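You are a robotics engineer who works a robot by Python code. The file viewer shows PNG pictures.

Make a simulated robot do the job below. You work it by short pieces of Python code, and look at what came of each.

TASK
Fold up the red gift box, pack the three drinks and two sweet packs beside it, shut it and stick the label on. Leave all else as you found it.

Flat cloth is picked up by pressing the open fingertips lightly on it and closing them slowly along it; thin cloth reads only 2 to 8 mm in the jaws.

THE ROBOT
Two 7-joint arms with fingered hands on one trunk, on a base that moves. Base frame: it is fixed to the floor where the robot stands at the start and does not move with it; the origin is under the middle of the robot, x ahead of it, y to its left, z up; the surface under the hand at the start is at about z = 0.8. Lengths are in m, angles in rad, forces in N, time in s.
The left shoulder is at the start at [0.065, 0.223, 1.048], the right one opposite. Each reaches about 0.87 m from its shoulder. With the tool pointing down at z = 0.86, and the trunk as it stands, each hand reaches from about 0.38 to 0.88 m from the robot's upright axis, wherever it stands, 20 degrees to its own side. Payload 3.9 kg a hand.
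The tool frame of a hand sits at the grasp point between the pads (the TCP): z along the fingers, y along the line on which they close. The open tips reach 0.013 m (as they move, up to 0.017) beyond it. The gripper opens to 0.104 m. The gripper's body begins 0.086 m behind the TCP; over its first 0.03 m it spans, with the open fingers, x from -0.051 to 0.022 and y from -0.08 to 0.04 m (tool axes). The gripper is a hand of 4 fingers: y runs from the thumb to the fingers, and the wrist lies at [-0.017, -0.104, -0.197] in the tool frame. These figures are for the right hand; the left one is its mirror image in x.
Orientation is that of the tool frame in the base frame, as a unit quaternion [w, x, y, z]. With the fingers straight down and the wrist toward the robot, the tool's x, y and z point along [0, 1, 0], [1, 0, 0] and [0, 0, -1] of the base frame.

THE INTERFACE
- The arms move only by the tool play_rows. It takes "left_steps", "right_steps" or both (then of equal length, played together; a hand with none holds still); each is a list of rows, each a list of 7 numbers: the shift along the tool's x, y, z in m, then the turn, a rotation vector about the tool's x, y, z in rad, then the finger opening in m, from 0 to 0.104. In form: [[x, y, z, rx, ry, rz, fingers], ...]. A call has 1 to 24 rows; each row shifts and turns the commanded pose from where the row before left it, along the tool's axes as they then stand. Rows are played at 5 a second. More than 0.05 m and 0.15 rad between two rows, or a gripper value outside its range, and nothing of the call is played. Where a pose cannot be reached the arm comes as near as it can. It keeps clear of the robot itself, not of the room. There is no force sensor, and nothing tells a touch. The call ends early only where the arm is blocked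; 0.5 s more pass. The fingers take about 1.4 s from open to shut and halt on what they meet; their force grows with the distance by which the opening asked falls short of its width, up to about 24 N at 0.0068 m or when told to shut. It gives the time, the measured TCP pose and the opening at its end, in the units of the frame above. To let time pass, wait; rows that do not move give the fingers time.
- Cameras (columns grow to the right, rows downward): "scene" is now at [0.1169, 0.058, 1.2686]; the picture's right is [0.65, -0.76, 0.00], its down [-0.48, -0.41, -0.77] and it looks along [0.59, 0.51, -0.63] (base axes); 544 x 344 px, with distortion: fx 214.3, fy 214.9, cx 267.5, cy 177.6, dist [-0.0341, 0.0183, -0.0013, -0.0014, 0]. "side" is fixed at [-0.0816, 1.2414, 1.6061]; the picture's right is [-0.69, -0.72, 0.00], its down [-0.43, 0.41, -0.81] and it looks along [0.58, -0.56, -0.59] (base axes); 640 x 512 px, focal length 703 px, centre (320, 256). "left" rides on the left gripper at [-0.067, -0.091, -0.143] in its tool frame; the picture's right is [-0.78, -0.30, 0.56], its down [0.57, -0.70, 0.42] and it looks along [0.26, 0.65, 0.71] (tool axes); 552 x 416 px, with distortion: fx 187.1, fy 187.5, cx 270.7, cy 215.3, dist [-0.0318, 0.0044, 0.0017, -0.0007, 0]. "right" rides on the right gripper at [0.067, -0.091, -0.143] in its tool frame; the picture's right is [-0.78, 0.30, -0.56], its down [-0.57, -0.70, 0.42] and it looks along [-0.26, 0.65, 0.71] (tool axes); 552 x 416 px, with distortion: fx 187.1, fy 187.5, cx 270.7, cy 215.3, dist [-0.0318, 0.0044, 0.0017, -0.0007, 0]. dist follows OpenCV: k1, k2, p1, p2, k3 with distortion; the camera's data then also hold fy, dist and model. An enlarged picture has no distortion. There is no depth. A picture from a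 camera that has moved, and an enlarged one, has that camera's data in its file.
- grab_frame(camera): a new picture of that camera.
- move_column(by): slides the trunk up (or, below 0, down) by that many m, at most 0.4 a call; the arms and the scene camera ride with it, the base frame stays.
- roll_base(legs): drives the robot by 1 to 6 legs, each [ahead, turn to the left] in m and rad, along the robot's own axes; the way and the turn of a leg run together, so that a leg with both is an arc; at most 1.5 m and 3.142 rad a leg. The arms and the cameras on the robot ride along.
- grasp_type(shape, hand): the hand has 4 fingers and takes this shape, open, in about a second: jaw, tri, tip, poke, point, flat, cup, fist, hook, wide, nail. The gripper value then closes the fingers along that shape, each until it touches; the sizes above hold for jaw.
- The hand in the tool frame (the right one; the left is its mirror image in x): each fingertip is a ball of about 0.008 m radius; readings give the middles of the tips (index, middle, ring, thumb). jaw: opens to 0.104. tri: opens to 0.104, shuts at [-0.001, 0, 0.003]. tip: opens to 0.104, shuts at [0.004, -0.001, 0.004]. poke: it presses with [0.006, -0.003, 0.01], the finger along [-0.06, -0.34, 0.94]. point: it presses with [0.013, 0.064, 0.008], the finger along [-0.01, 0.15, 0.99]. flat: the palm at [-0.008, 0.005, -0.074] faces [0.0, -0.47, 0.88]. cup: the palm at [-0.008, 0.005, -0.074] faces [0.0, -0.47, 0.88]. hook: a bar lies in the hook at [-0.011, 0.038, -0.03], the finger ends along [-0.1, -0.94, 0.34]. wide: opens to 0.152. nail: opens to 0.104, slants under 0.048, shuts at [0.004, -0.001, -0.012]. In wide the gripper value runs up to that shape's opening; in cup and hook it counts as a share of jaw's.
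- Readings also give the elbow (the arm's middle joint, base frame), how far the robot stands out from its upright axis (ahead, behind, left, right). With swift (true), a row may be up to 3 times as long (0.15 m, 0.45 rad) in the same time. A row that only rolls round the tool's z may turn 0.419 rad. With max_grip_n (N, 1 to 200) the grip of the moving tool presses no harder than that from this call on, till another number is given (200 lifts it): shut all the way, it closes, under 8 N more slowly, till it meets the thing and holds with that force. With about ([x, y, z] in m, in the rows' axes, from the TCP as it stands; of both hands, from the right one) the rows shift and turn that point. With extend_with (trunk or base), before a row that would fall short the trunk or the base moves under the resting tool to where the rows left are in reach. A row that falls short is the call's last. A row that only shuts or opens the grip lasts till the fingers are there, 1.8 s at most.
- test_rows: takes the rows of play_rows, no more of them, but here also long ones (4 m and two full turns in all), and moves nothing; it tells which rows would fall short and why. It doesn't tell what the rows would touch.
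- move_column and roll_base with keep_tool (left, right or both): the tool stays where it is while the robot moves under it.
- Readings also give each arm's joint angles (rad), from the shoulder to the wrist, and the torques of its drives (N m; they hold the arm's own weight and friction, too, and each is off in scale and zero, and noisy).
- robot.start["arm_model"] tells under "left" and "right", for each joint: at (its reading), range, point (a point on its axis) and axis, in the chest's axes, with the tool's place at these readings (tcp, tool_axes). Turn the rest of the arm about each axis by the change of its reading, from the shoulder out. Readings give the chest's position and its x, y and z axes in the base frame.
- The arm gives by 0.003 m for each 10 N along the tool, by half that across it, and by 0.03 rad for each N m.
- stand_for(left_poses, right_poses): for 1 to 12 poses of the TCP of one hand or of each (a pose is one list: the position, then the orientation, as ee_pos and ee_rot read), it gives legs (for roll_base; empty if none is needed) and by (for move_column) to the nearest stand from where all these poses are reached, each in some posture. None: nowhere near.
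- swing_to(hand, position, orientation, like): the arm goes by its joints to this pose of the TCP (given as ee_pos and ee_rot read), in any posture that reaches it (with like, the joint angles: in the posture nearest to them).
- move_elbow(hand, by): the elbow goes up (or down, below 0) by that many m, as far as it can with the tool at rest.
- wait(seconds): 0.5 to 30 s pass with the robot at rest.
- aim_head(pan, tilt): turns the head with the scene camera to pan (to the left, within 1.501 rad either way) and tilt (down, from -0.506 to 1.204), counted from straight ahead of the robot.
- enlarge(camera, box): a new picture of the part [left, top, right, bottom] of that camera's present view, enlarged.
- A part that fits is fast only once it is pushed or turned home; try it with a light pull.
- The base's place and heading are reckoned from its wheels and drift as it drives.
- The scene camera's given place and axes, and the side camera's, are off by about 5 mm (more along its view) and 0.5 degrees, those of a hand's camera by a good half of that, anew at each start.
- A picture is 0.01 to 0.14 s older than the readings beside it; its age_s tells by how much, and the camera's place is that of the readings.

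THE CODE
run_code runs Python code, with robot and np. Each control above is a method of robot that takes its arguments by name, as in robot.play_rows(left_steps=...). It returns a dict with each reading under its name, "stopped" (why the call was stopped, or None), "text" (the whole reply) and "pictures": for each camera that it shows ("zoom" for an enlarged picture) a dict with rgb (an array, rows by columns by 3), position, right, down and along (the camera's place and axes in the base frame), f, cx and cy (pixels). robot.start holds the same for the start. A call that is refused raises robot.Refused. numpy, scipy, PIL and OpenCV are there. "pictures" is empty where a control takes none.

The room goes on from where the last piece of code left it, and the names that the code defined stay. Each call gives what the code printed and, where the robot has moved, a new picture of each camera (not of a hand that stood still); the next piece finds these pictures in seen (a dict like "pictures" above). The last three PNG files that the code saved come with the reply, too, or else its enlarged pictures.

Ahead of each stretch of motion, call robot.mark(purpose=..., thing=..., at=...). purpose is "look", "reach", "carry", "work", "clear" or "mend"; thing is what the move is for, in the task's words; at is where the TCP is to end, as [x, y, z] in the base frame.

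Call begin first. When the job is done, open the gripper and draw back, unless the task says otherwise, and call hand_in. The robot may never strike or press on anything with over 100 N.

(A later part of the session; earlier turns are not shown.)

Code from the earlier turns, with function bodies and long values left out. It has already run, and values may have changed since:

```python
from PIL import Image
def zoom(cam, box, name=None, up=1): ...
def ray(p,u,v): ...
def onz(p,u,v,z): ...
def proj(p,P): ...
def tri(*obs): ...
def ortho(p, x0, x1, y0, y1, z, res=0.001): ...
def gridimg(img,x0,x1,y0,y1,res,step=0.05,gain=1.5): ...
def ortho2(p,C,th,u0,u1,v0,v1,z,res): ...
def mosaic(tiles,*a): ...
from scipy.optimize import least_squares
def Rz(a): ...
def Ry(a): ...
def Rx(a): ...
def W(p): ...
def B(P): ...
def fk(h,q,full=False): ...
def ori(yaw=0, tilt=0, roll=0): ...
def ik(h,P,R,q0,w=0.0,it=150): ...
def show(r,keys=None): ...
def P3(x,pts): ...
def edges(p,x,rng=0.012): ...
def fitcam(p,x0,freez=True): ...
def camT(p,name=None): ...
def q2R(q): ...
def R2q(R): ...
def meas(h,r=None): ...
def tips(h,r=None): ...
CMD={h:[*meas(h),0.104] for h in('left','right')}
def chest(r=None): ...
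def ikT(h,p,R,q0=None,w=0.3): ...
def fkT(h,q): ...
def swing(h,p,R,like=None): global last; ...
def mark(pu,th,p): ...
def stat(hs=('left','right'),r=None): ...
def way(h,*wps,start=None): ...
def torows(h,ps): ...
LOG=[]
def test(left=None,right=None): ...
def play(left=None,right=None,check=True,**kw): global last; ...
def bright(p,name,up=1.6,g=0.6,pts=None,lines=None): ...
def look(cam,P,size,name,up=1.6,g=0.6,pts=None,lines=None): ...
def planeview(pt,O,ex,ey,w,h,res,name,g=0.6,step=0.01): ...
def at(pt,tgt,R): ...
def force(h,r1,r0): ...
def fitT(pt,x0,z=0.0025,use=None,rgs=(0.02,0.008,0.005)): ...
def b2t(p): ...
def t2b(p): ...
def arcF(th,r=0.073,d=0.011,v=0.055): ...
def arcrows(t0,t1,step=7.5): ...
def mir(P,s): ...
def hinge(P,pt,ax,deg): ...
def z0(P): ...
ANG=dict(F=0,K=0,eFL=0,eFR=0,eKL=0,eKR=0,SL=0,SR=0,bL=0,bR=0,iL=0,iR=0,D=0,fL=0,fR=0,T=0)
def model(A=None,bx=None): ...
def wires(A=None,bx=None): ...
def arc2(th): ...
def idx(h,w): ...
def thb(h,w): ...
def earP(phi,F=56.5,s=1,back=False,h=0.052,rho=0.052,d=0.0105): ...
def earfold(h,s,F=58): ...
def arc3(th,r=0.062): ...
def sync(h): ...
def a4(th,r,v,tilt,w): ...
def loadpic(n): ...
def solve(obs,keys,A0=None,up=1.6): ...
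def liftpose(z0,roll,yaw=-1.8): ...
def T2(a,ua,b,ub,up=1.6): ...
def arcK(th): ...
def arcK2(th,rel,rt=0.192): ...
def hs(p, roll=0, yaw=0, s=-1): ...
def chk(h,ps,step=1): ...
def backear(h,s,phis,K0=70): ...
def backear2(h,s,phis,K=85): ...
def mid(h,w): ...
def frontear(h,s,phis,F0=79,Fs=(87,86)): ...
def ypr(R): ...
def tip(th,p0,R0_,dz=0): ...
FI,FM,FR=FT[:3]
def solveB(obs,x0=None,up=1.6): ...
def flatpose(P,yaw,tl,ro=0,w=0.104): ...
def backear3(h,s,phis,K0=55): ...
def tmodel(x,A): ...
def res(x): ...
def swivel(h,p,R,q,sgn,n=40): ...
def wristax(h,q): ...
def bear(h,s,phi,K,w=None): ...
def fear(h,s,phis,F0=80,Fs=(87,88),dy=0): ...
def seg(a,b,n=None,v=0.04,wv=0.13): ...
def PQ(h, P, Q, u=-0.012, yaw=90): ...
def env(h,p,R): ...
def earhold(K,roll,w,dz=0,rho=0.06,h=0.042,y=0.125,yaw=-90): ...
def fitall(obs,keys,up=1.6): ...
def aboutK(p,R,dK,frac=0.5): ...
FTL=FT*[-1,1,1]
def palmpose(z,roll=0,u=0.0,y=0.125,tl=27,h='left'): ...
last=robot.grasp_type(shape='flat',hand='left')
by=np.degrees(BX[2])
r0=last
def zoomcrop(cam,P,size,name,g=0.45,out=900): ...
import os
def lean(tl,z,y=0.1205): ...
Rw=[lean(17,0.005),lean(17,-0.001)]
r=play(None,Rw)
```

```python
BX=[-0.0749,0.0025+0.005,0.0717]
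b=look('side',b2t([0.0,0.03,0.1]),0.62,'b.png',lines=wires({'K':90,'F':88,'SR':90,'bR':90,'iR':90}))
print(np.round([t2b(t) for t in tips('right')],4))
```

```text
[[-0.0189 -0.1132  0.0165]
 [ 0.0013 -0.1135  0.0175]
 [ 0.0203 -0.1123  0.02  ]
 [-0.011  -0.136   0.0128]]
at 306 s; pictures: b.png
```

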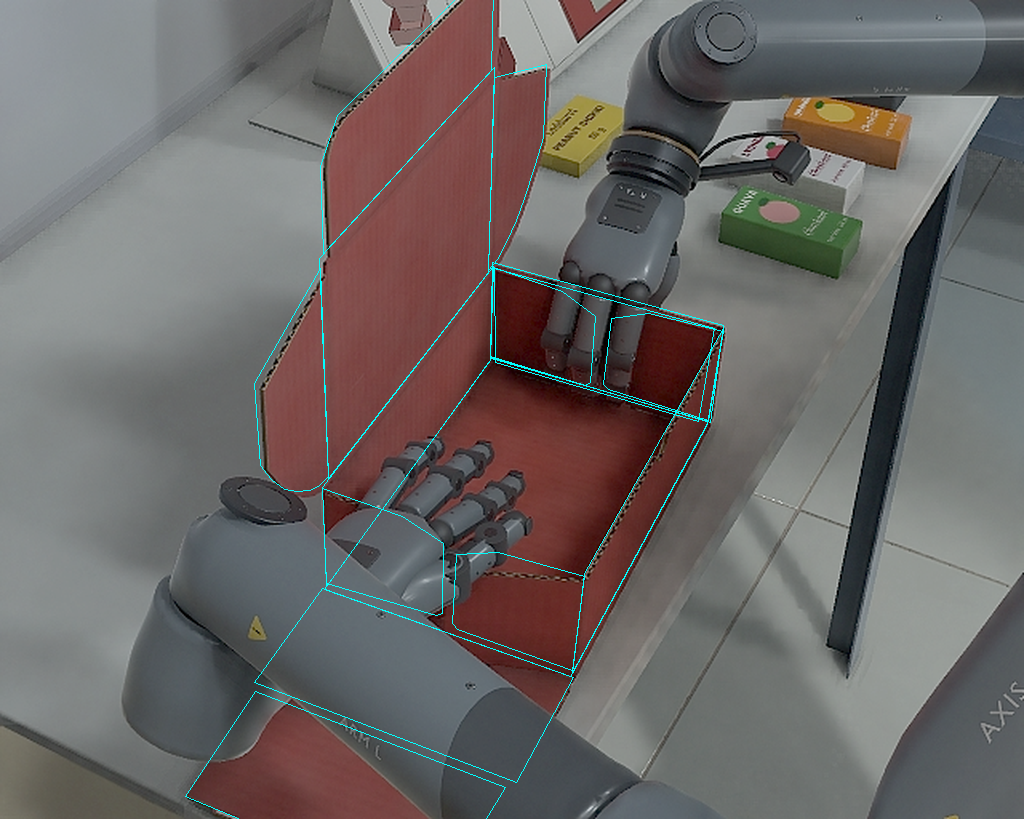

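```python
pm,Rm=meas('right');pB_=t2b(pm);RB_=Rz(BX[2]).T@Rm
def boxpose(bx,roll,dz=0.0):
    pv=np.array([0,-0.129,0]);Q=Rx(np.radians(roll));p=pv+Q@(pB_-pv)+[0,0,dz]
    return (Rz(bx[2])@p+[bx[0],bx[1],0],Rz(bx[2])@Q@RB_,0.0)
BX2=np.array([-0.068,-0.065,0.0]);B1=np.array(BX)
Rw=[CMD['right'][:2]+[0.0]]*2+[boxpose(B1,0,-0.006),boxpose(B1,0.5,0.001)]+[boxpose(B1+(BX2-B1)*t,ro,0.002) for t,ro in ((0.1,2.5),(0.3,5),(0.55,7),(0.8,8.5),(1,9.5))]
Rw=[tuple(x) for x in Rw]
FML=FM*[-1,1,1]
def flatL(P,tl,yaw=-90,ro=0,bx=None):
    bx=BX if bx is None else bx;R=ori(np.degrees(bx[2])+yaw,tl,ro);return (at(FML,Rz(bx[2])@np.array(P)+[bx[0],bx[1],0],R),R,0.104)
pl,Rl,_=CMD['left']
L=way('left',(pl+[0,0,0.025],None,None,1),flatL((0.012,0.075,0.145),22,ro=-5)+(2,),flatL((0.01,0.2,0.15),14)+(3,),flatL((0.01,0.335,0.12),8,bx=BX2)+(3,),flatL((0.01,0.34,0.035),4,bx=BX2)+(3,))
for p,R,w in L:print(np.round(p+R@FML,3),np.round(p+R@FTL[3],3),'wr',np.round(p+R@[0.017,-0.104,-0.197],3))
chk('left',L[-1:]);chk('right',Rw[-1:])
mark('carry','red gift box: roll it so the left side panel lifts',Rw[-1][0])
play(L,Rw,max_grip_n=200);stat()
BX=list(BX2);by=0.0
a=look('side',b2t([0.0,0.08,0.08]),0.66,'a.png');b=look('scene',b2t([0.0,0.08,0.05]),0.66,'b.png')
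```

```text
[-0.061  0.052  0.095] [-0.112  0.109  0.107] wr [-0.049  0.321  0.157]
[-0.065  0.068  0.12 ] [-0.117  0.123  0.132] wr [-0.057  0.333  0.194]
[-0.068  0.083  0.145] [-0.121  0.138  0.156] wr [-0.065  0.345  0.23 ]
[-0.072  0.124  0.147] [-0.126  0.179  0.159] wr [-0.074  0.382  0.245]
[-0.076  0.166  0.148] [-0.13   0.219  0.162] wr [-0.082  0.419  0.259]
[-0.079  0.208  0.15 ] [-0.135  0.26   0.165] wr [-0.091  0.455  0.272]
[-0.072  0.228  0.14 ] [-0.126  0.281  0.157] wr [-0.077  0.471  0.271]
[-0.065  0.249  0.13 ] [-0.118  0.302  0.149] wr [-0.064  0.487  0.269]
[-0.058  0.27   0.12 ] [-0.109  0.324  0.141] wr [-0.052  0.503  0.267]
[-0.058  0.272  0.092] [-0.109  0.325  0.114] wr [-0.052  0.501  0.244]
[-0.058  0.273  0.063] [-0.109  0.326  0.087] wr [-0.052  0.499  0.221]
[-0.058  0.275  0.035] [-0.109  0.327  0.06 ] wr [-0.052  0.497  0.198]
[-0.069  0.38   0.009] 0.104 [ 0.22  1.01 -0.24  1.4   1.76 -1.48 -1.59] 0.0 elb [-0.39  0.44  0.28] wr [-0.052  0.498  0.198] ring [-0.036  0.32   0.013] th [-0.069  0.441  0.002]
[-0.079 -0.193  0.019] 0.0 [ 0.15  0.8  -0.33  1.7   1.86 -1.24 -1.4 ] 0.0 elb [-0.4  -0.44  0.23] wr [-0.065 -0.371  0.152] ring [-0.046 -0.186  0.022] th [-0.079 -0.2    0.013]
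left p [-0.0702  0.3799  0.0082] dp mm [-1.6  0.  -0.7] dR [ 0.001 -0.    -0.004] w 0.0 flat q [ 0.19  0.94 -0.15  1.41  1.67 -1.55 -1.59] tq [12.0, 10.31, 6.5, 4.49, 0.18, -0.06, 0.03]
   tips [[-0.0871, 0.2897, 0.0334], [-0.0598, 0.2758, 0.0341], [-0.0325, 0.2868, 0.035], [-0.1117, 0.3273, 0.0585]]
right p [-0.0794 -0.1936  0.0178] dp mm [-0.7 -0.8 -0.9] dR [-0.002  0.004  0.   ] w 0.0138 jaw q [ 0.15  0.82 -0.34  1.71  1.88 -1.22 -1.4 ] tq [11.1, 7.07, 6.86, 6.28, 0.83, 0.06, -0.08]
   tips [[-0.0867, -0.181, 0.0203], [-0.0684, -0.1802, 0.0202], [-0.0484, -0.1817, 0.0234], [-0.0799, -0.2011, 0.0147]]
at 310 s; pictures: scene, right, left, side, a.png, b.png
```

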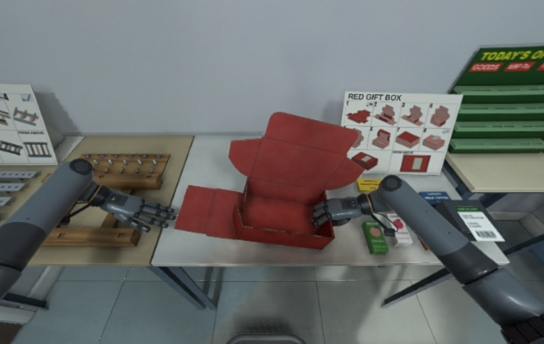

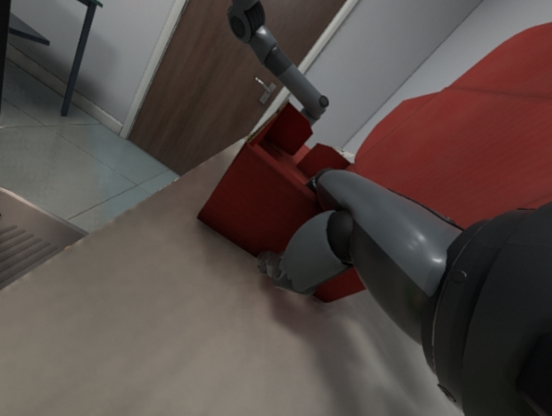

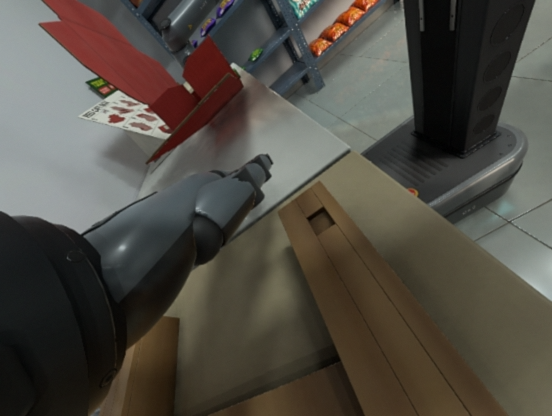

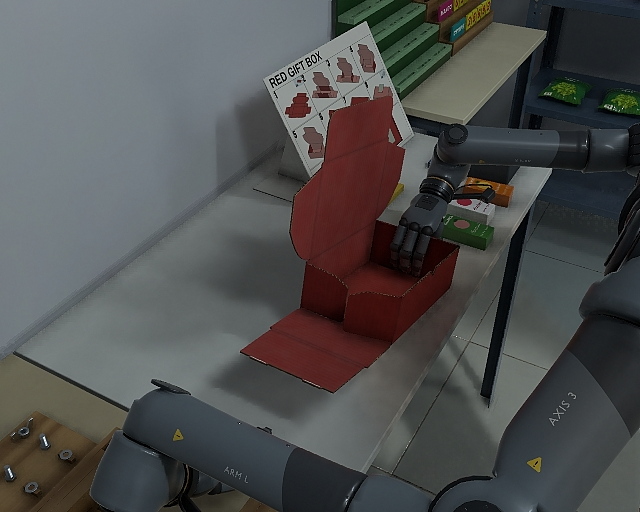

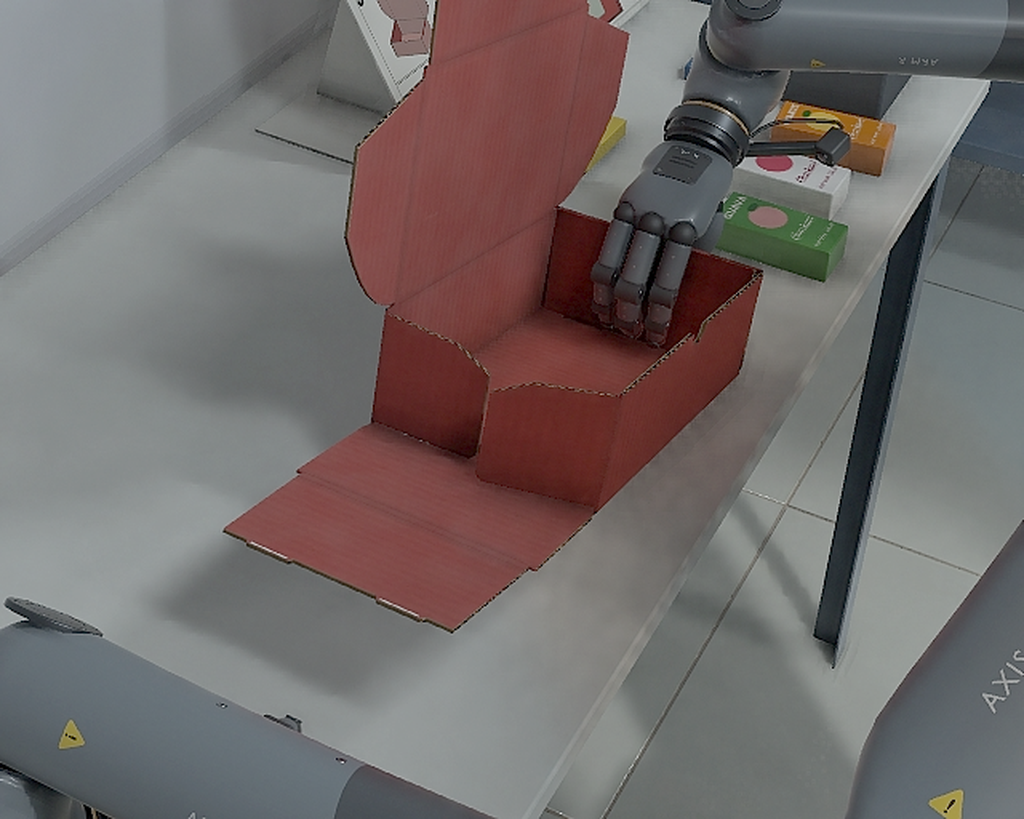

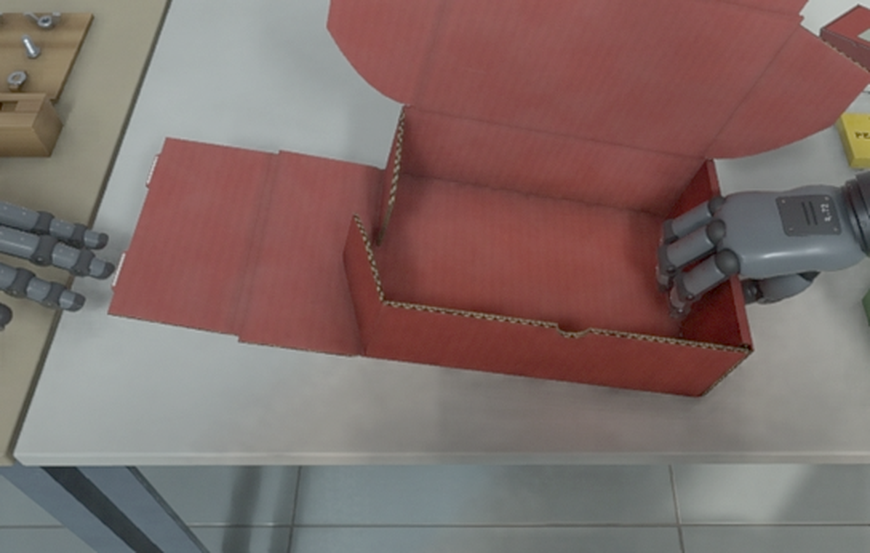

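```python
print(T2(a,(224,531),b,(167,138)),T2(a,(455,630),b,(109,314)),T2(a,(741,373),b,(703,396)),T2(a,(596,512),b,(362,356)))
def rmodel(x,A):
    M=model(A,[0,0,0]);Q=Rx(np.radians(x[3]));pv=np.array([0,-0.129,0])
    return {k:((v-pv)@Q.T+pv)@Rz(x[2]).T+[x[0],x[1],0.002] for k,v in M.items()}
ANG.update(SR=90,bR=90,iR=90,K=86,F=87)
obs=[(a,'innerL',2,(224,531)),(a,'innerL',1,(455,630)),(a,'floor',3,(741,373)),(a,'floor',0,(596,512)),(a,'floor',1,(372,422)),(a,'front',1,(622,395)),(a,'back',1,(388,310)),(a,'front',2,(763,271)),(a,'flapL',7,(357,147))]
def res(x):
    M=rmodel(x,dict(K=x[4],F=x[5],SL=x[6],fL=x[7]));return np.concatenate([proj(pt,M[k][i])[0]*1.6-uv for pt,k,i,uv in obs])
s=least_squares(res,[*BX,9,86,87,0,0]);print(np.round(s.x,4),np.round(s.fun,1));print(rmodel(s.x,dict(SL=s.x[6]))['innerL'].round(3))
```

```text
(array([0.0126, 0.2256, 0.1142]), 0.0042) (array([-0.1383,  0.2275,  0.1144]), 0.0036) (array([-0.1496, -0.188 ,  0.0054]), 0.0043) (array([-0.1466,  0.0627,  0.069 ]), 0.0035)
[-0.0691 -0.0621 -0.019  13.5854 90.1422 89.1282  1.3884  1.2779] [ 0.8 -1.4 -0.6  1.4 -0.6 -0.6 -0.2  0.7 -0.4  2.2  0.1 -2.1  0.1 -0.4  0.8  0.  -0.   0.1]
[[-0.144  0.146  0.087]
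 [-0.139  0.224  0.108]
 [ 0.012  0.222  0.108]
 [ 0.014  0.143  0.087]]
at 310 s; pictures: none, as the robot has not moved
```

```python
BX=[-0.069,-0.062,-0.012];by=np.degrees(BX[2]);ANG.update(K=90,F=89,fL=1,eFL=76,eKL=90)
L=way('left',flatL((0.008,0.295,0.026),4)+(1,),flatL((0.008,0.258,0.02),5)+(2,))
mark('reach','red gift box: left side panel',L[-1][0])
play(L,None)
Rw=[boxpose(BX2,ro,0.002) for ro in (6,2.5,-1)]
Rw+=[(Rw[-1][0],Rw[-1][1],0.035)]
RF=ori(by+90,-3,0)
Rw+=way('right',(b2t([-0.008,-0.128,0.032]),ori(by+90,6,0),0.065,2),(b2t([-0.006,-0.131,0.03]),RF,0.1,2),start=Rw[-1])
mark('work','red gift box: set it down and hold the floor',Rw[-1][0])
play(None,Rw);stat()
a=look('side',b2t([0.0,0.0,0.08]),0.6,'a.png',lines=wires());c=zoomcrop('side',b2t([0.05,-0.117,0.004]),0.08,'c.png');os.remove('tmp.png')
```

```text
left p [-0.0677  0.3006 -0.0095] dp mm [-0.5  0.3 -1.6] dR [-0.002 -0.003  0.002] w 0.0 flat q [ 0.17  0.88 -0.23  1.56  1.62 -1.43 -1.46] tq [11.66, 8.97, 6.89, 4.97, 0.35, 0.07, 0.03]
   tips [[-0.0854, 0.2111, 0.0199], [-0.0585, 0.1982, 0.0173], [-0.0307, 0.208, 0.0194], [-0.1097, 0.2494, 0.0418]]
right p [-0.0774 -0.1936  0.0297] dp mm [-0.8 -0.7 -0.3] dR [ 0.004 -0.001 -0.004] w 0.0924 jaw q [ 0.31  0.94 -0.59  1.97  1.4  -1.2  -0.88] tq [10.58, 4.99, 7.37, 4.76, -0.08, 0.5, -0.06]
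   tips [[-0.0886, -0.1399, 0.0237], [-0.0655, -0.1405, 0.0223], [-0.0426, -0.1422, 0.0267], [-0.0784, -0.2476, 0.0294]]
at 314 s; pictures: scene, right, left, side, a.png, c.png
```

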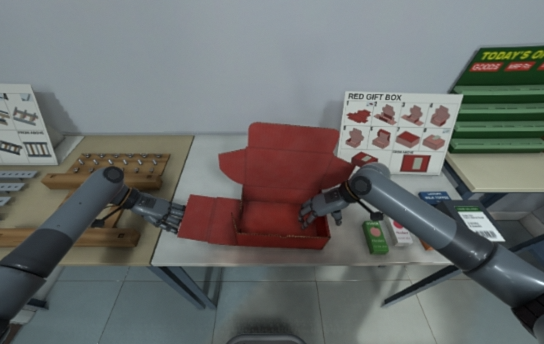

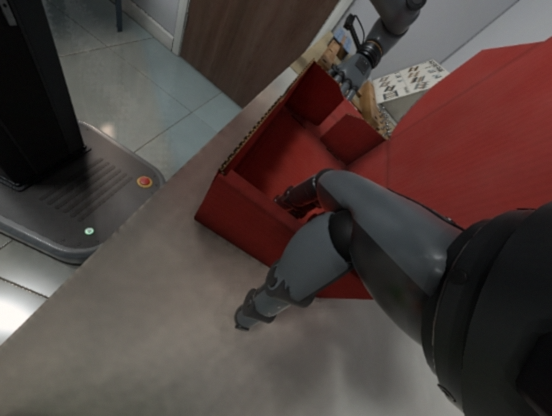

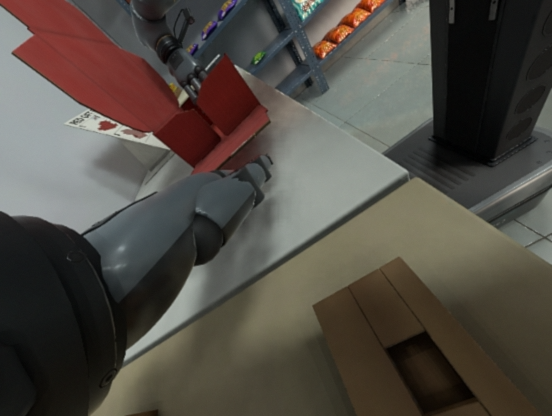

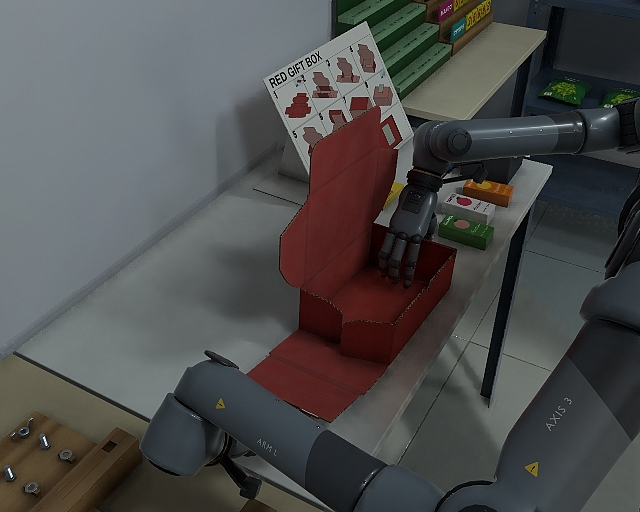

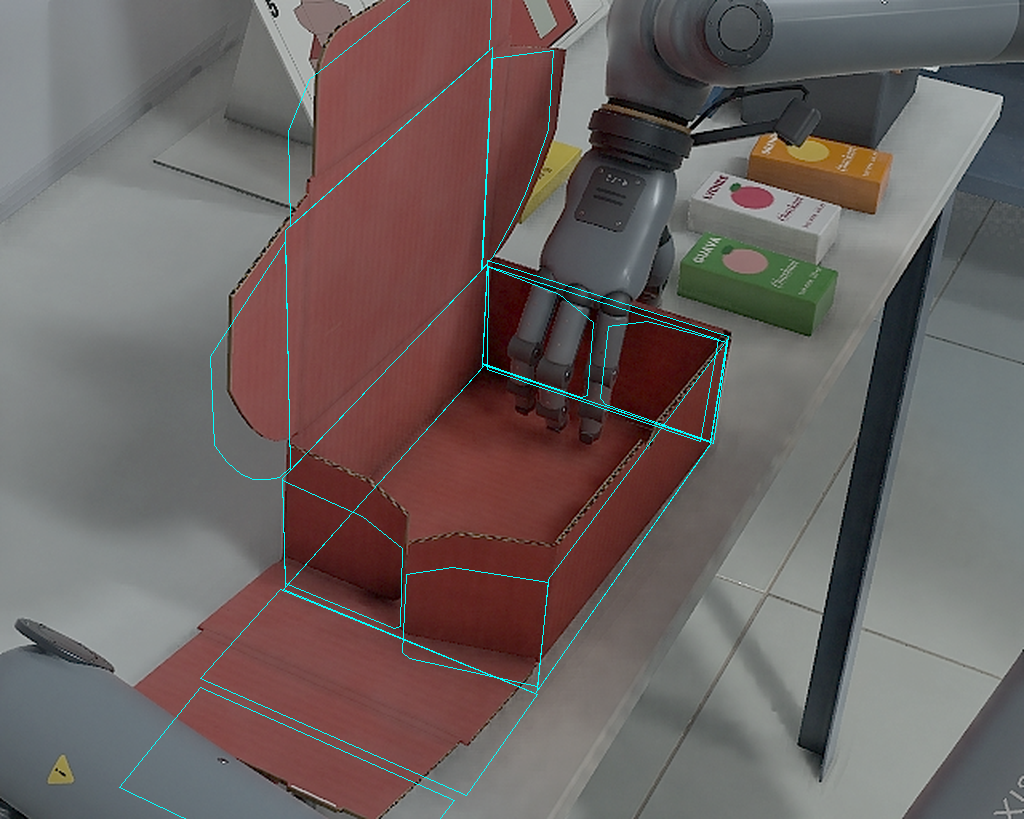

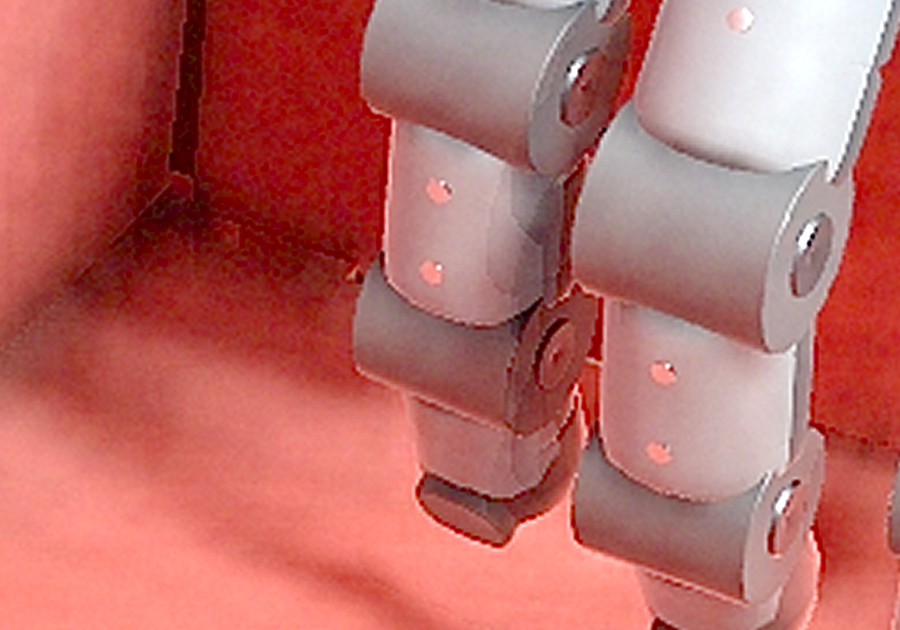

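```python
Rw=way('right',(b2t([-0.006,-0.122,0.02]),RF,0.1,1),(b2t([-0.006,-0.12,0.011]),RF,0.1,1),(b2t([-0.006,-0.12,0.003]),RF,0.1,1))
play(None,Rw);stat()
a=look('side',b2t([0.0,0.02,0.1]),0.62,'a.png',lines=wires({'SL':12,'iL':6}));b=look('left',b2t([0.075,0.15,0.12]),0.25,'b.png')
```

```text
left p [-0.0687  0.3009 -0.0086] dp mm [-1.4  0.6 -0.7] dR [-0.002 -0.005  0.002] w 0.0 flat q [ 0.17  0.88 -0.23  1.56  1.62 -1.43 -1.46] tq [11.4, 8.66, 7.11, 5.56, 0.49, 0.12, 0.02]
   tips [[-0.0856, 0.2113, 0.0194], [-0.0587, 0.1972, 0.021], [-0.0317, 0.2083, 0.0204], [-0.1108, 0.2497, 0.0426]]
right p [-0.0764 -0.1803  0.0157] dp mm [ 0.   1.6 12.7] dR [ 0.036 -0.016 -0.   ] w 0.0904 jaw q [ 0.31  0.9  -0.61  1.92  1.38 -1.16 -0.92] tq [3.21, 6.0, 0.16, -0.01, -1.1, -0.57, -0.19]
   tips [[-0.0875, -0.1229, 0.0117], [-0.0645, -0.1255, 0.0136], [-0.0401, -0.1239, 0.0139], [-0.0769, -0.2378, 0.0146]]
at 317 s; pictures: scene, right, side, a.png, b.png
```

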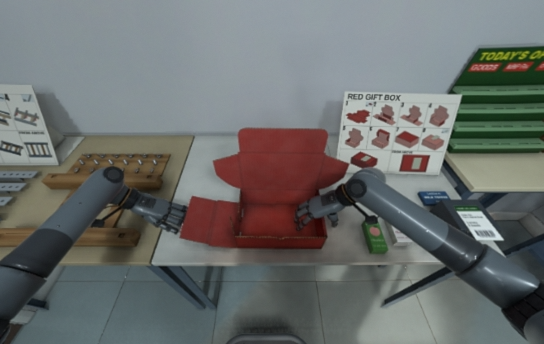

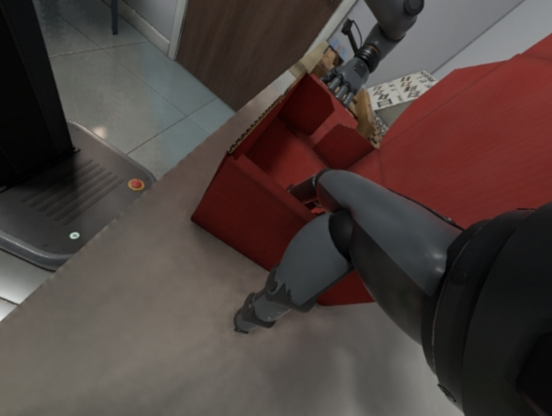

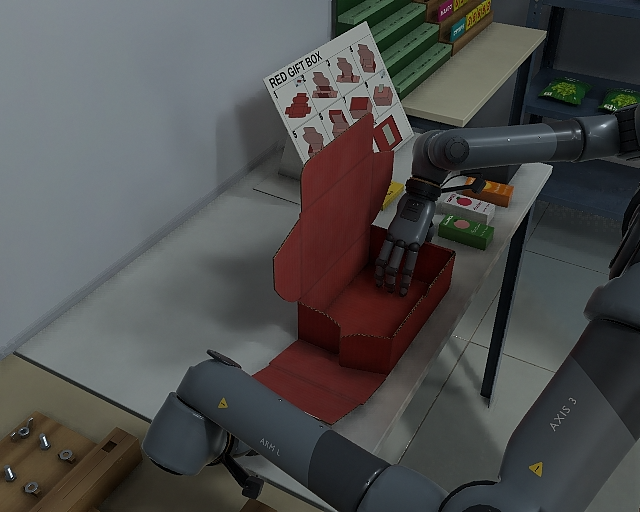

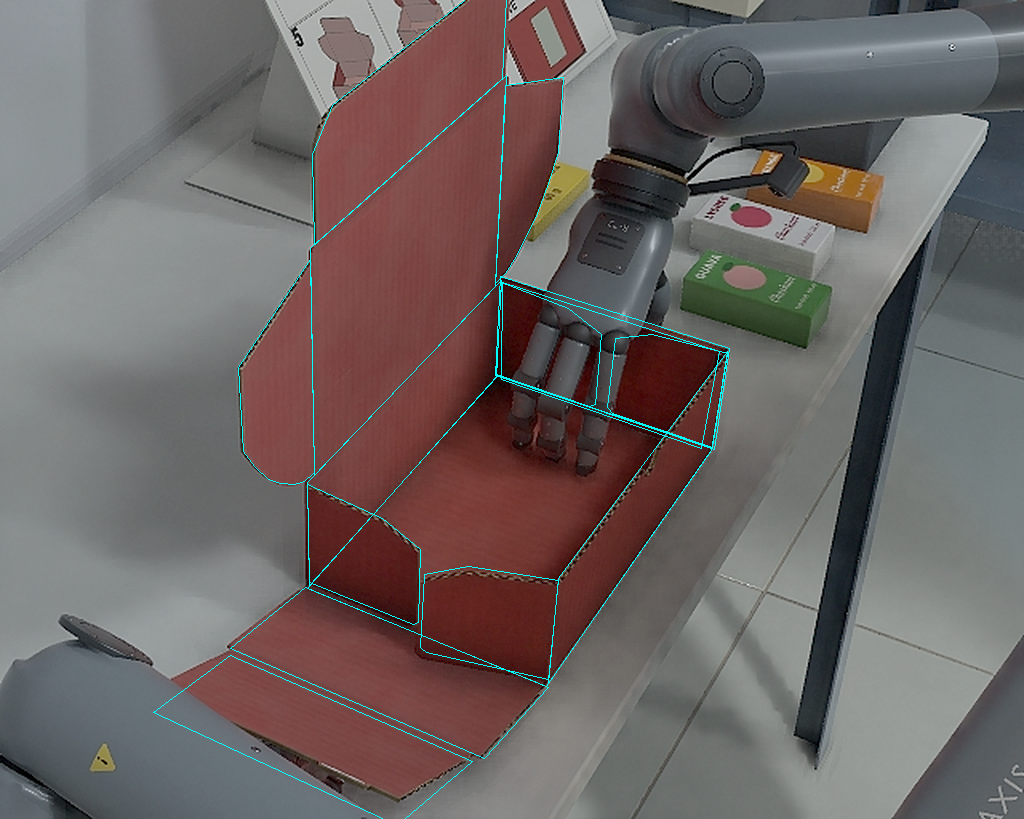

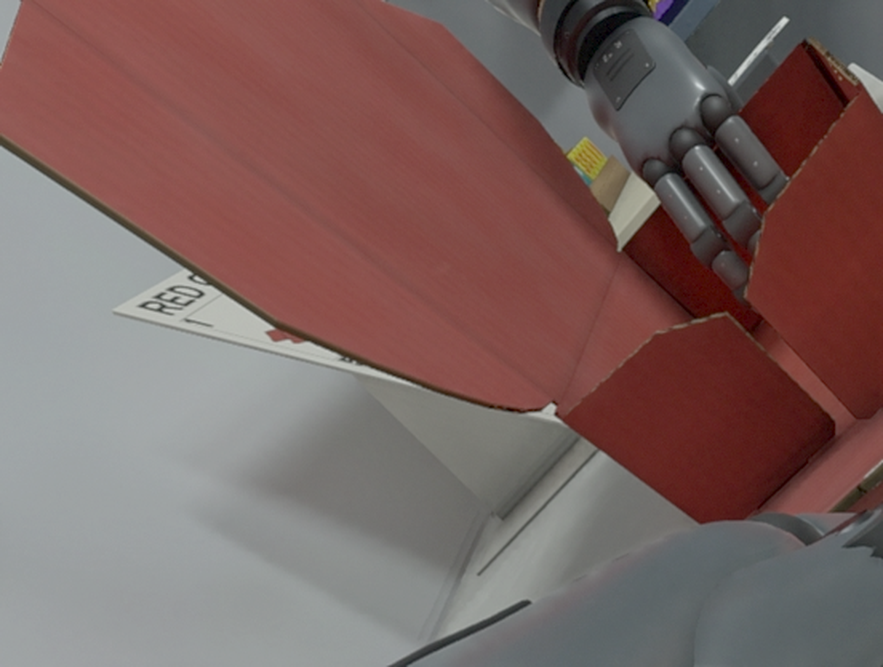

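```python
BX,A=fitall([(a,'floor',1,(309,585)),(a,'floor',0,(548,684)),(a,'floor',3,(714,448)),(a,'outerL',1,(484,757)),(a,'outerL',2,(229,651)),(a,'innerL',1,(402,798)),(a,'earFL',3,(424,578)),(a,'earKL',3,(419,549)),(a,'front',1,(558,581)),(a,'back',1,(307,485)),(a,'lid',1,(311,247)),(a,'flapL',7,(240,369))],['SL','iL','eFL','eKL','F','K','D','fL']);ANG.update(A);by=np.degrees(BX[2])
c=zoomcrop('side',b2t([-0.025,0.14,0.01]),0.1,'c.png');b=zoomcrop('scene',b2t([-0.03,0.15,0.02]),0.16,'b.png');os.remove('tmp.png')
```

```text
[-0.069  -0.0622 -0.0135] {'SL': 11.7, 'iL': 17.3, 'eFL': 73.2, 'eKL': 89.4, 'F': 88.7, 'K': 89.8, 'D': 0.4, 'fL': 1.6} [-1.2  2.8 -2.1  1.9 -0.8  0.9 -0.4  2.2  1.3 -2.4  1.1  0.3 -0.8 -0.3  0.4  0.4  1.5 -2.5  0.2 -2.7 -0.3  1.1  0.6 -1.6]
at 318 s; pictures: c.png, b.png
```

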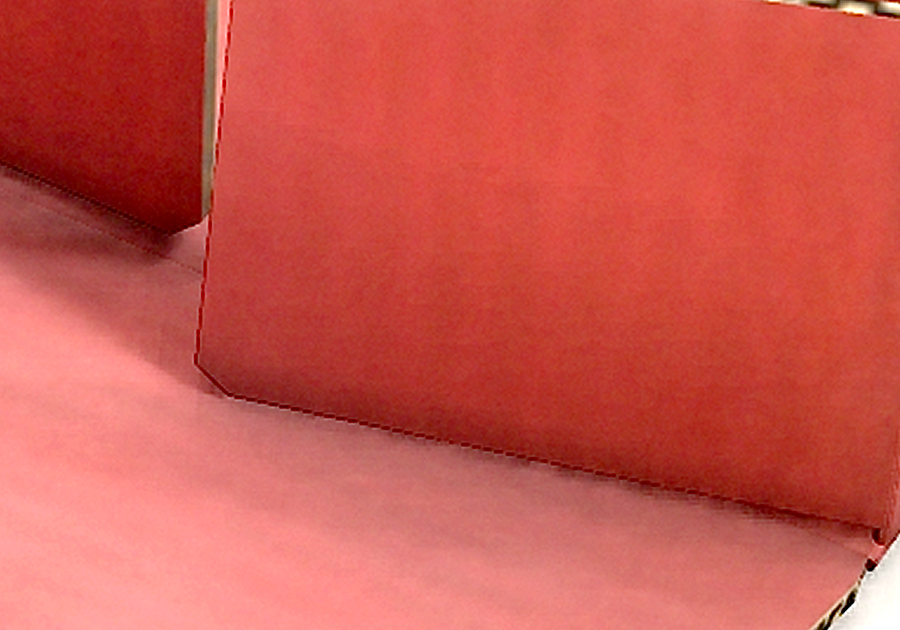

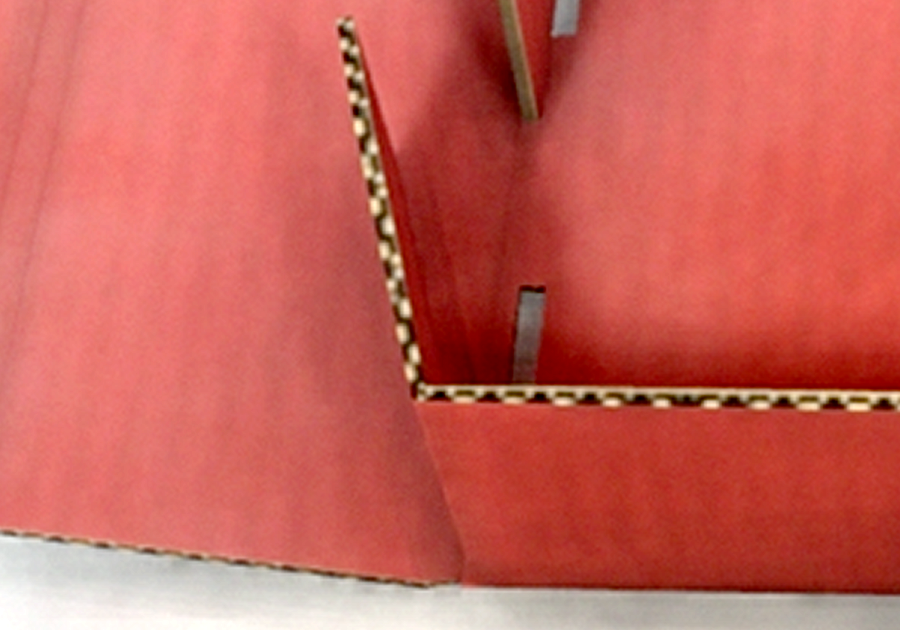

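```python
a=look('side',b2t([0,0.12,0.06]),0.5,'a.png',lines=wires())
b=look('scene',b2t([0,0.1,0.04]),0.5,'b.png',lines=wires())
c=look('right',b2t([-0.03,0.14,0.04]),0.35,'c.png')
stat()
```

```text
left p [-0.0687  0.3009 -0.0086] dp mm [-1.4  0.6 -0.7] dR [-0.002 -0.005  0.002] w 0.0 flat q [ 0.17  0.88 -0.23  1.56  1.62 -1.43 -1.46] tq [11.4, 8.66, 7.11, 5.56, 0.49, 0.12, 0.02]
   tips [[-0.0856, 0.2113, 0.0194], [-0.0587, 0.1972, 0.021], [-0.0317, 0.2083, 0.0204], [-0.1108, 0.2497, 0.0426]]
right p [-0.0764 -0.1803  0.0157] dp mm [ 0.   1.6 12.7] dR [ 0.036 -0.016 -0.   ] w 0.0904 jaw q [ 0.31  0.9  -0.61  1.92  1.38 -1.16 -0.92] tq [3.21, 6.0, 0.16, -0.01, -1.1, -0.57, -0.19]
   tips [[-0.0875, -0.1229, 0.0117], [-0.0645, -0.1255, 0.0136], [-0.0401, -0.1239, 0.0139], [-0.0769, -0.2378, 0.0146]]
at 318 s; pictures: a.png, b.png, c.png
```

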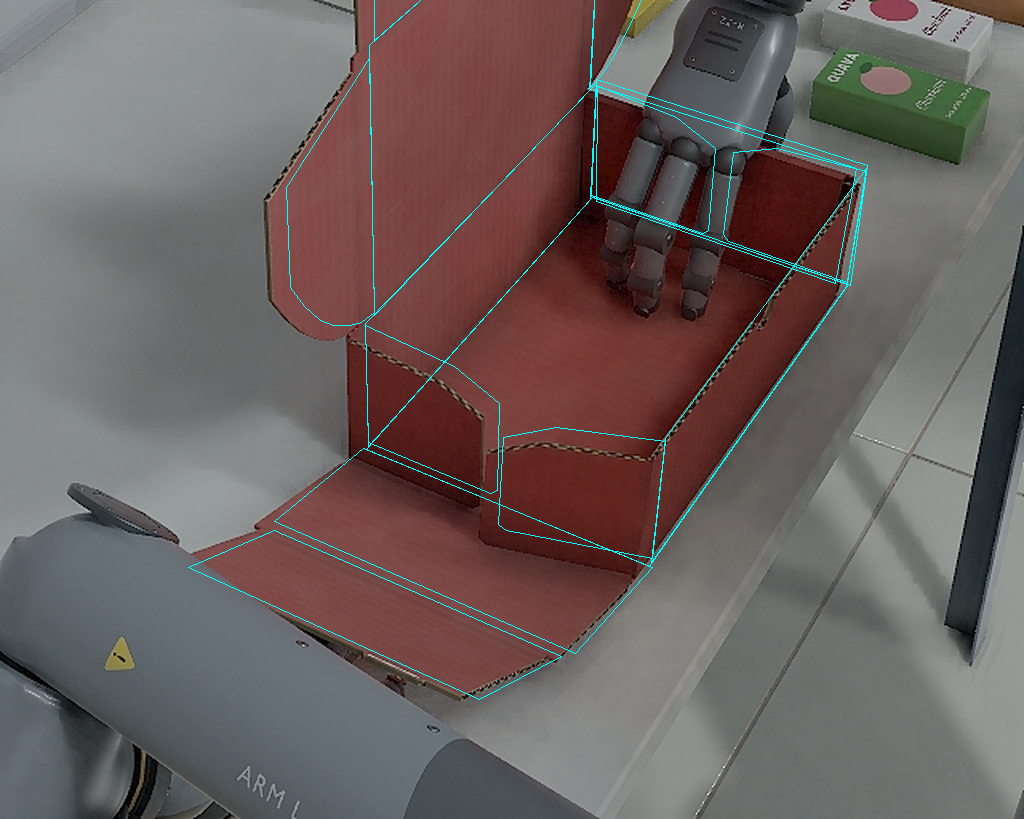

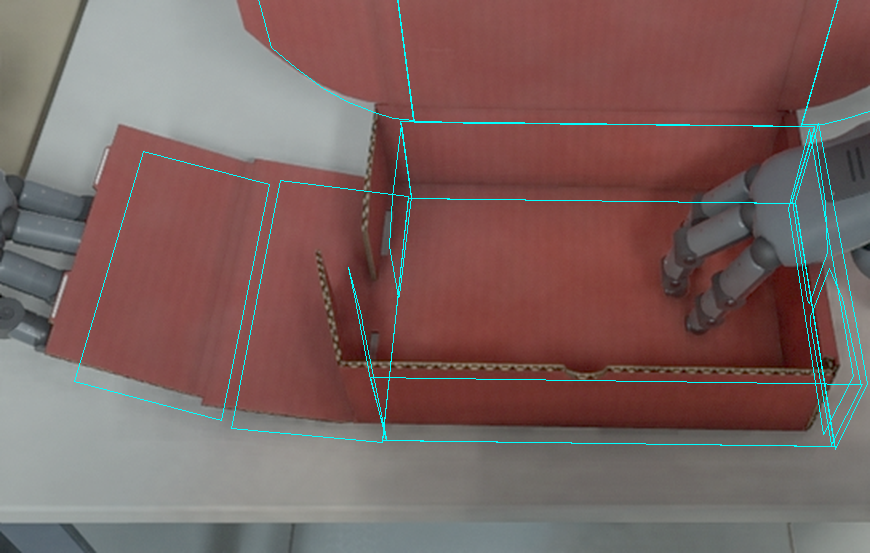

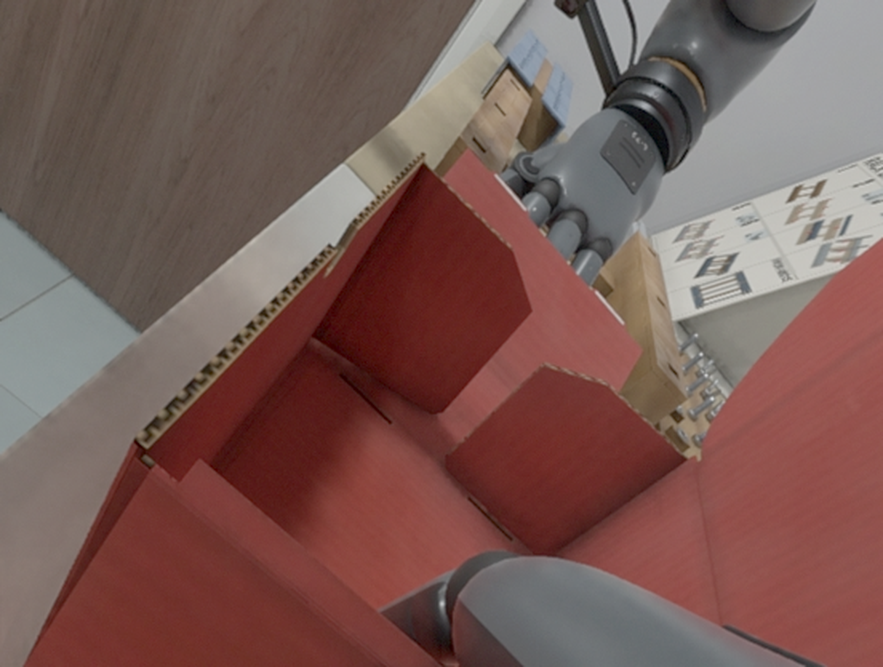

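```python
a=look('side',b2t([0,0.12,0.06]),0.5,'a.png')
b=look('scene',b2t([0,0.1,0.04]),0.5,'b.png')
obs=[(a,'front',1,(652,460)),(a,'front',0,(637,577)),(a,'back',1,(349,338)),(a,'back',0,(350,457)),(a,'front',2,(857,180)),
(b,'front',1,(339,363)),(b,'front',2,(832,370)),(b,'back',1,(376,105)),(b,'back',2,(795,110)),(b,'front',3,(808,429)),
(b,'inner' 'L',2,(119,125)),(b,'innerL',1,(48,353)),(b,'earFL',3,(320,251)),(a,'earFL',3,(490,455)),(a,'earFL',5,(480,540)),(a,'earKL',3,(483,416))]
bx,A=fitall(obs,['F','K','eFL','eKL','SL','iL'])
a=look('side',b2t([0,0.12,0.06]),0.5,'a.png',lines=wires(A,bx))
b=look('scene',b2t([0,0.1,0.04]),0.5,'b.png',lines=wires(A,bx))
```

```text
[-0.0623 -0.0482 -0.0047] {'F': 86.5, 'K': 90.4, 'eFL': 72.2, 'eKL': 92.2, 'SL': 27.2, 'iL': 0.0} [-3.5 -6.3 -7.5 -1.1 -7.2 -0.6 -5.3  2.7 -7.5 -1.3  6.1 10.4  2.4  6.2  1.3 10.6 -6.4  7.5 -3.5  4.1  4.6  0.4  4.5  3.6  1.9  9.7 -6.4 -4.4  2.9  2.5 -3.1
 -2.4]
at 318 s; pictures: a.png, b.png
```

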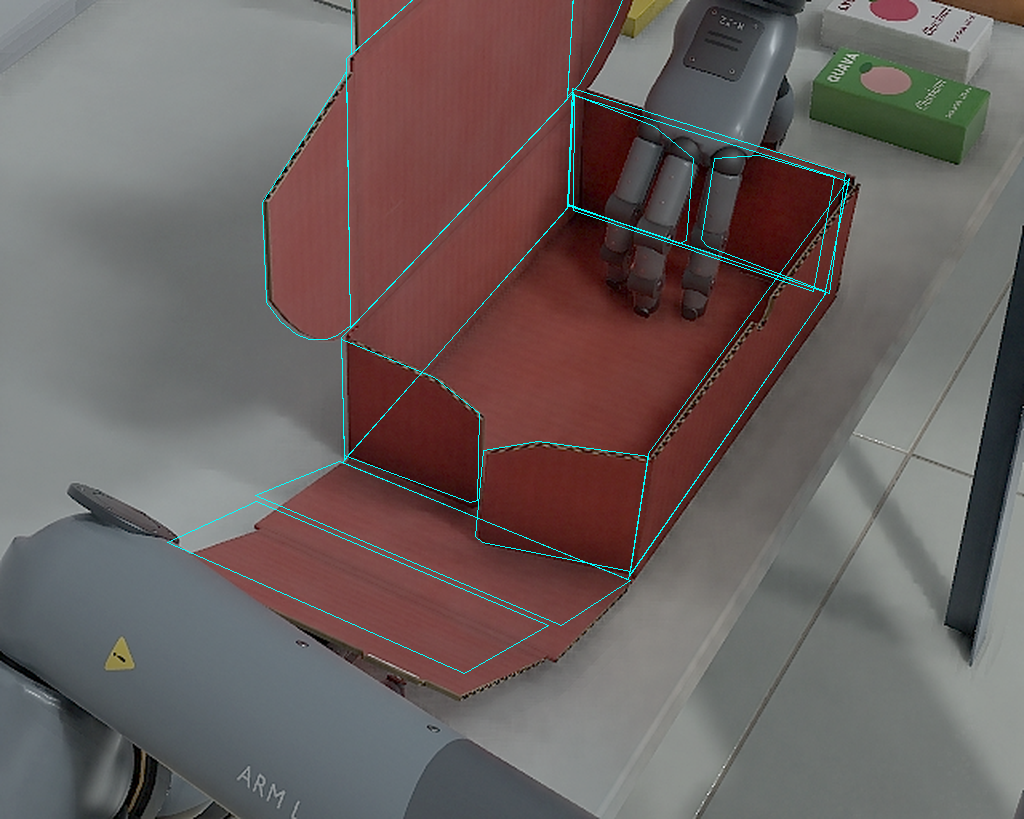

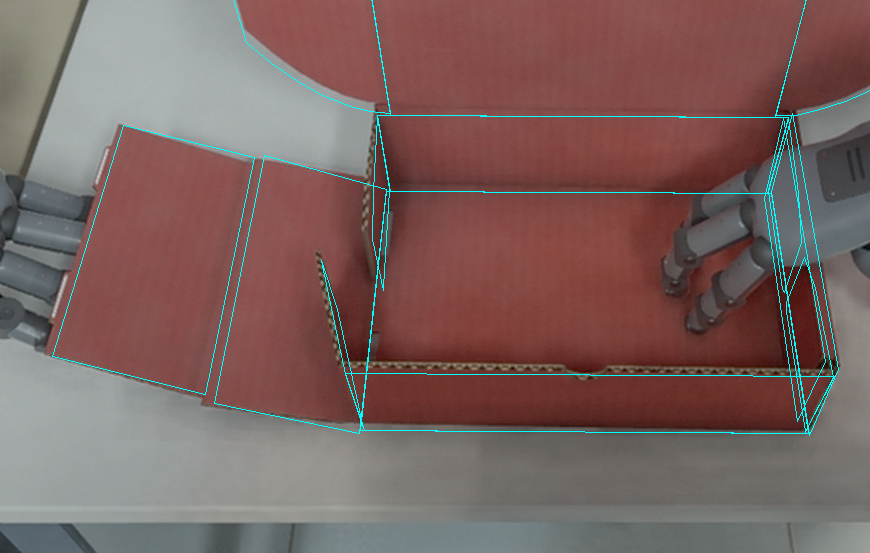

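```python
P=np.vstack([tips('right'),tips('left')])
a=look('side',b2t([0,0.12,0.06]),0.5,'a.png',pts=P)
b=look('scene',b2t([0,0.1,0.04]),0.5,'b.png',pts=P)
print(a['position'],b['position'])
```

```text
[-0.4422  0.7892  0.7986] [-0.4108 -0.0213  0.6345]
at 318 s; pictures: a.png, b.png
```

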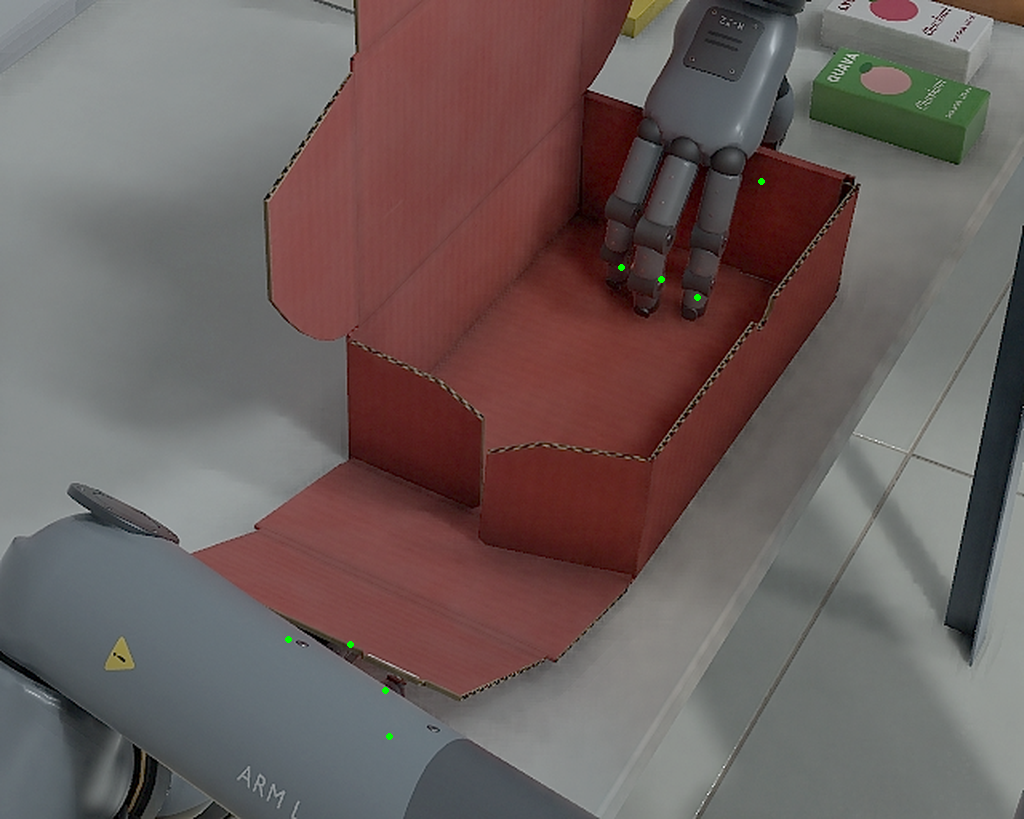

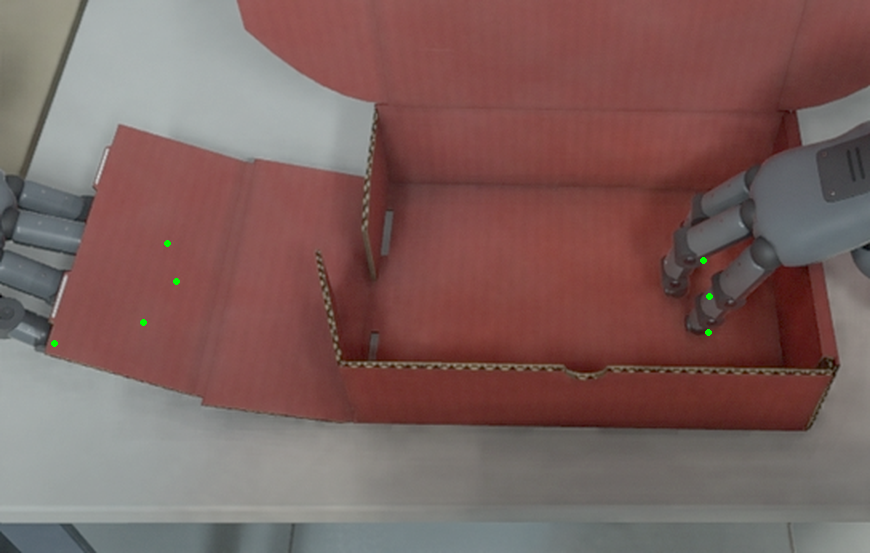

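```python
r=robot.grab_frame(camera='left');print([k for k in r.keys()])
r=robot.wait(seconds=0.5);last=r;stat()
print(r['text'][:1500])
```

```text
['stopped', 'text', 'taken', 'pictures']
left p [-0.0688  0.3019 -0.0084] dp mm [-1.5  1.5 -0.5] dR [-0.002 -0.005  0.002] w 0.0 flat q [ 0.17  0.88 -0.23  1.56  1.62 -1.43 -1.46] tq [11.81, 8.7, 6.83, 5.33, 0.4, 0.16, 0.06]
   tips [[-0.0857, 0.2133, 0.0185], [-0.0588, 0.1981, 0.0212], [-0.0318, 0.2092, 0.0206], [-0.1109, 0.2506, 0.0428]]
right p [-0.0739 -0.1754  0.0142] dp mm [ 2.5  6.5 11.2] dR [ 0.048 -0.016 -0.   ] w 0.0937 jaw q [ 0.3   0.89 -0.61  1.92  1.39 -1.16 -0.92] tq [3.62, 9.25, 0.57, -0.56, -2.02, -2.06, -0.06]
   tips [[-0.0853, -0.1193, 0.0113], [-0.0624, -0.11, 0.0122], [-0.0376, -0.119, 0.0131], [-0.0744, -0.2329, 0.0124]]
clock: 318.6
left_ee_pos: [0.4075, 0.8866, 0.7916]
left_ee_rot: [0.044, 0.989, 0.141, 0.009]
left_width: 0.0
left_shape: flat
left_fingertips: [[-0.0159, 0.0908, -0.0189], [0.0112, 0.1059, -0.0201], [0.0381, 0.0945, -0.0204], [-0.0413, 0.0561, -0.0466]]
left_joint angles: [0.169, 0.88, -0.229, 1.559, 1.623, -1.433, -1.459]
left_joint torques: [11.81, 8.7, 6.83, 5.33, 0.4, 0.16, 0.06]
left_elbow: [0.0625, 0.8978, 1.0464]
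right_ee_pos: [0.5407, 0.4282, 0.8142]
right_ee_rot: [0.008, -0.14, 0.99, -0.001]
right_width: 0.0937
right_shape: jaw
right_fingertips: [[0.0121, 0.056, 0.0025], [-0.0107, 0.0656, 0.0019], [-0.0356, 0.0569, 0.0014], [-0.0002, -0.0575, 0.002]]
right_joint angles: [0.304, 0.892, -0.611, 1.922, 1.388, -1.155, -0.925]
right_joint torques: [3.62, 9.25, 0.57, -0.56, -2.02, -2.06, -0.06]
right_elbow: [0.3439, 0.0759, 1.0515]
trunk travel left (down, up): [-0.68, 0.26]
robot x, y, heading: [0.0512, 0.4436, 0.289]
stands out: [0.528, 0.235, 0.513, 0.511]
chest position: [0.0495, 0.4416, 1.2261]
chest axes: [[0.9572, 0.2893, 0.0015], [-0.2893, 0.9572, -0.001], [-0.0017, 0.0005, 1.0]]
head pan, tilt: [0.002, 0.85]
at 319 s; pictures: scene, right, side
```

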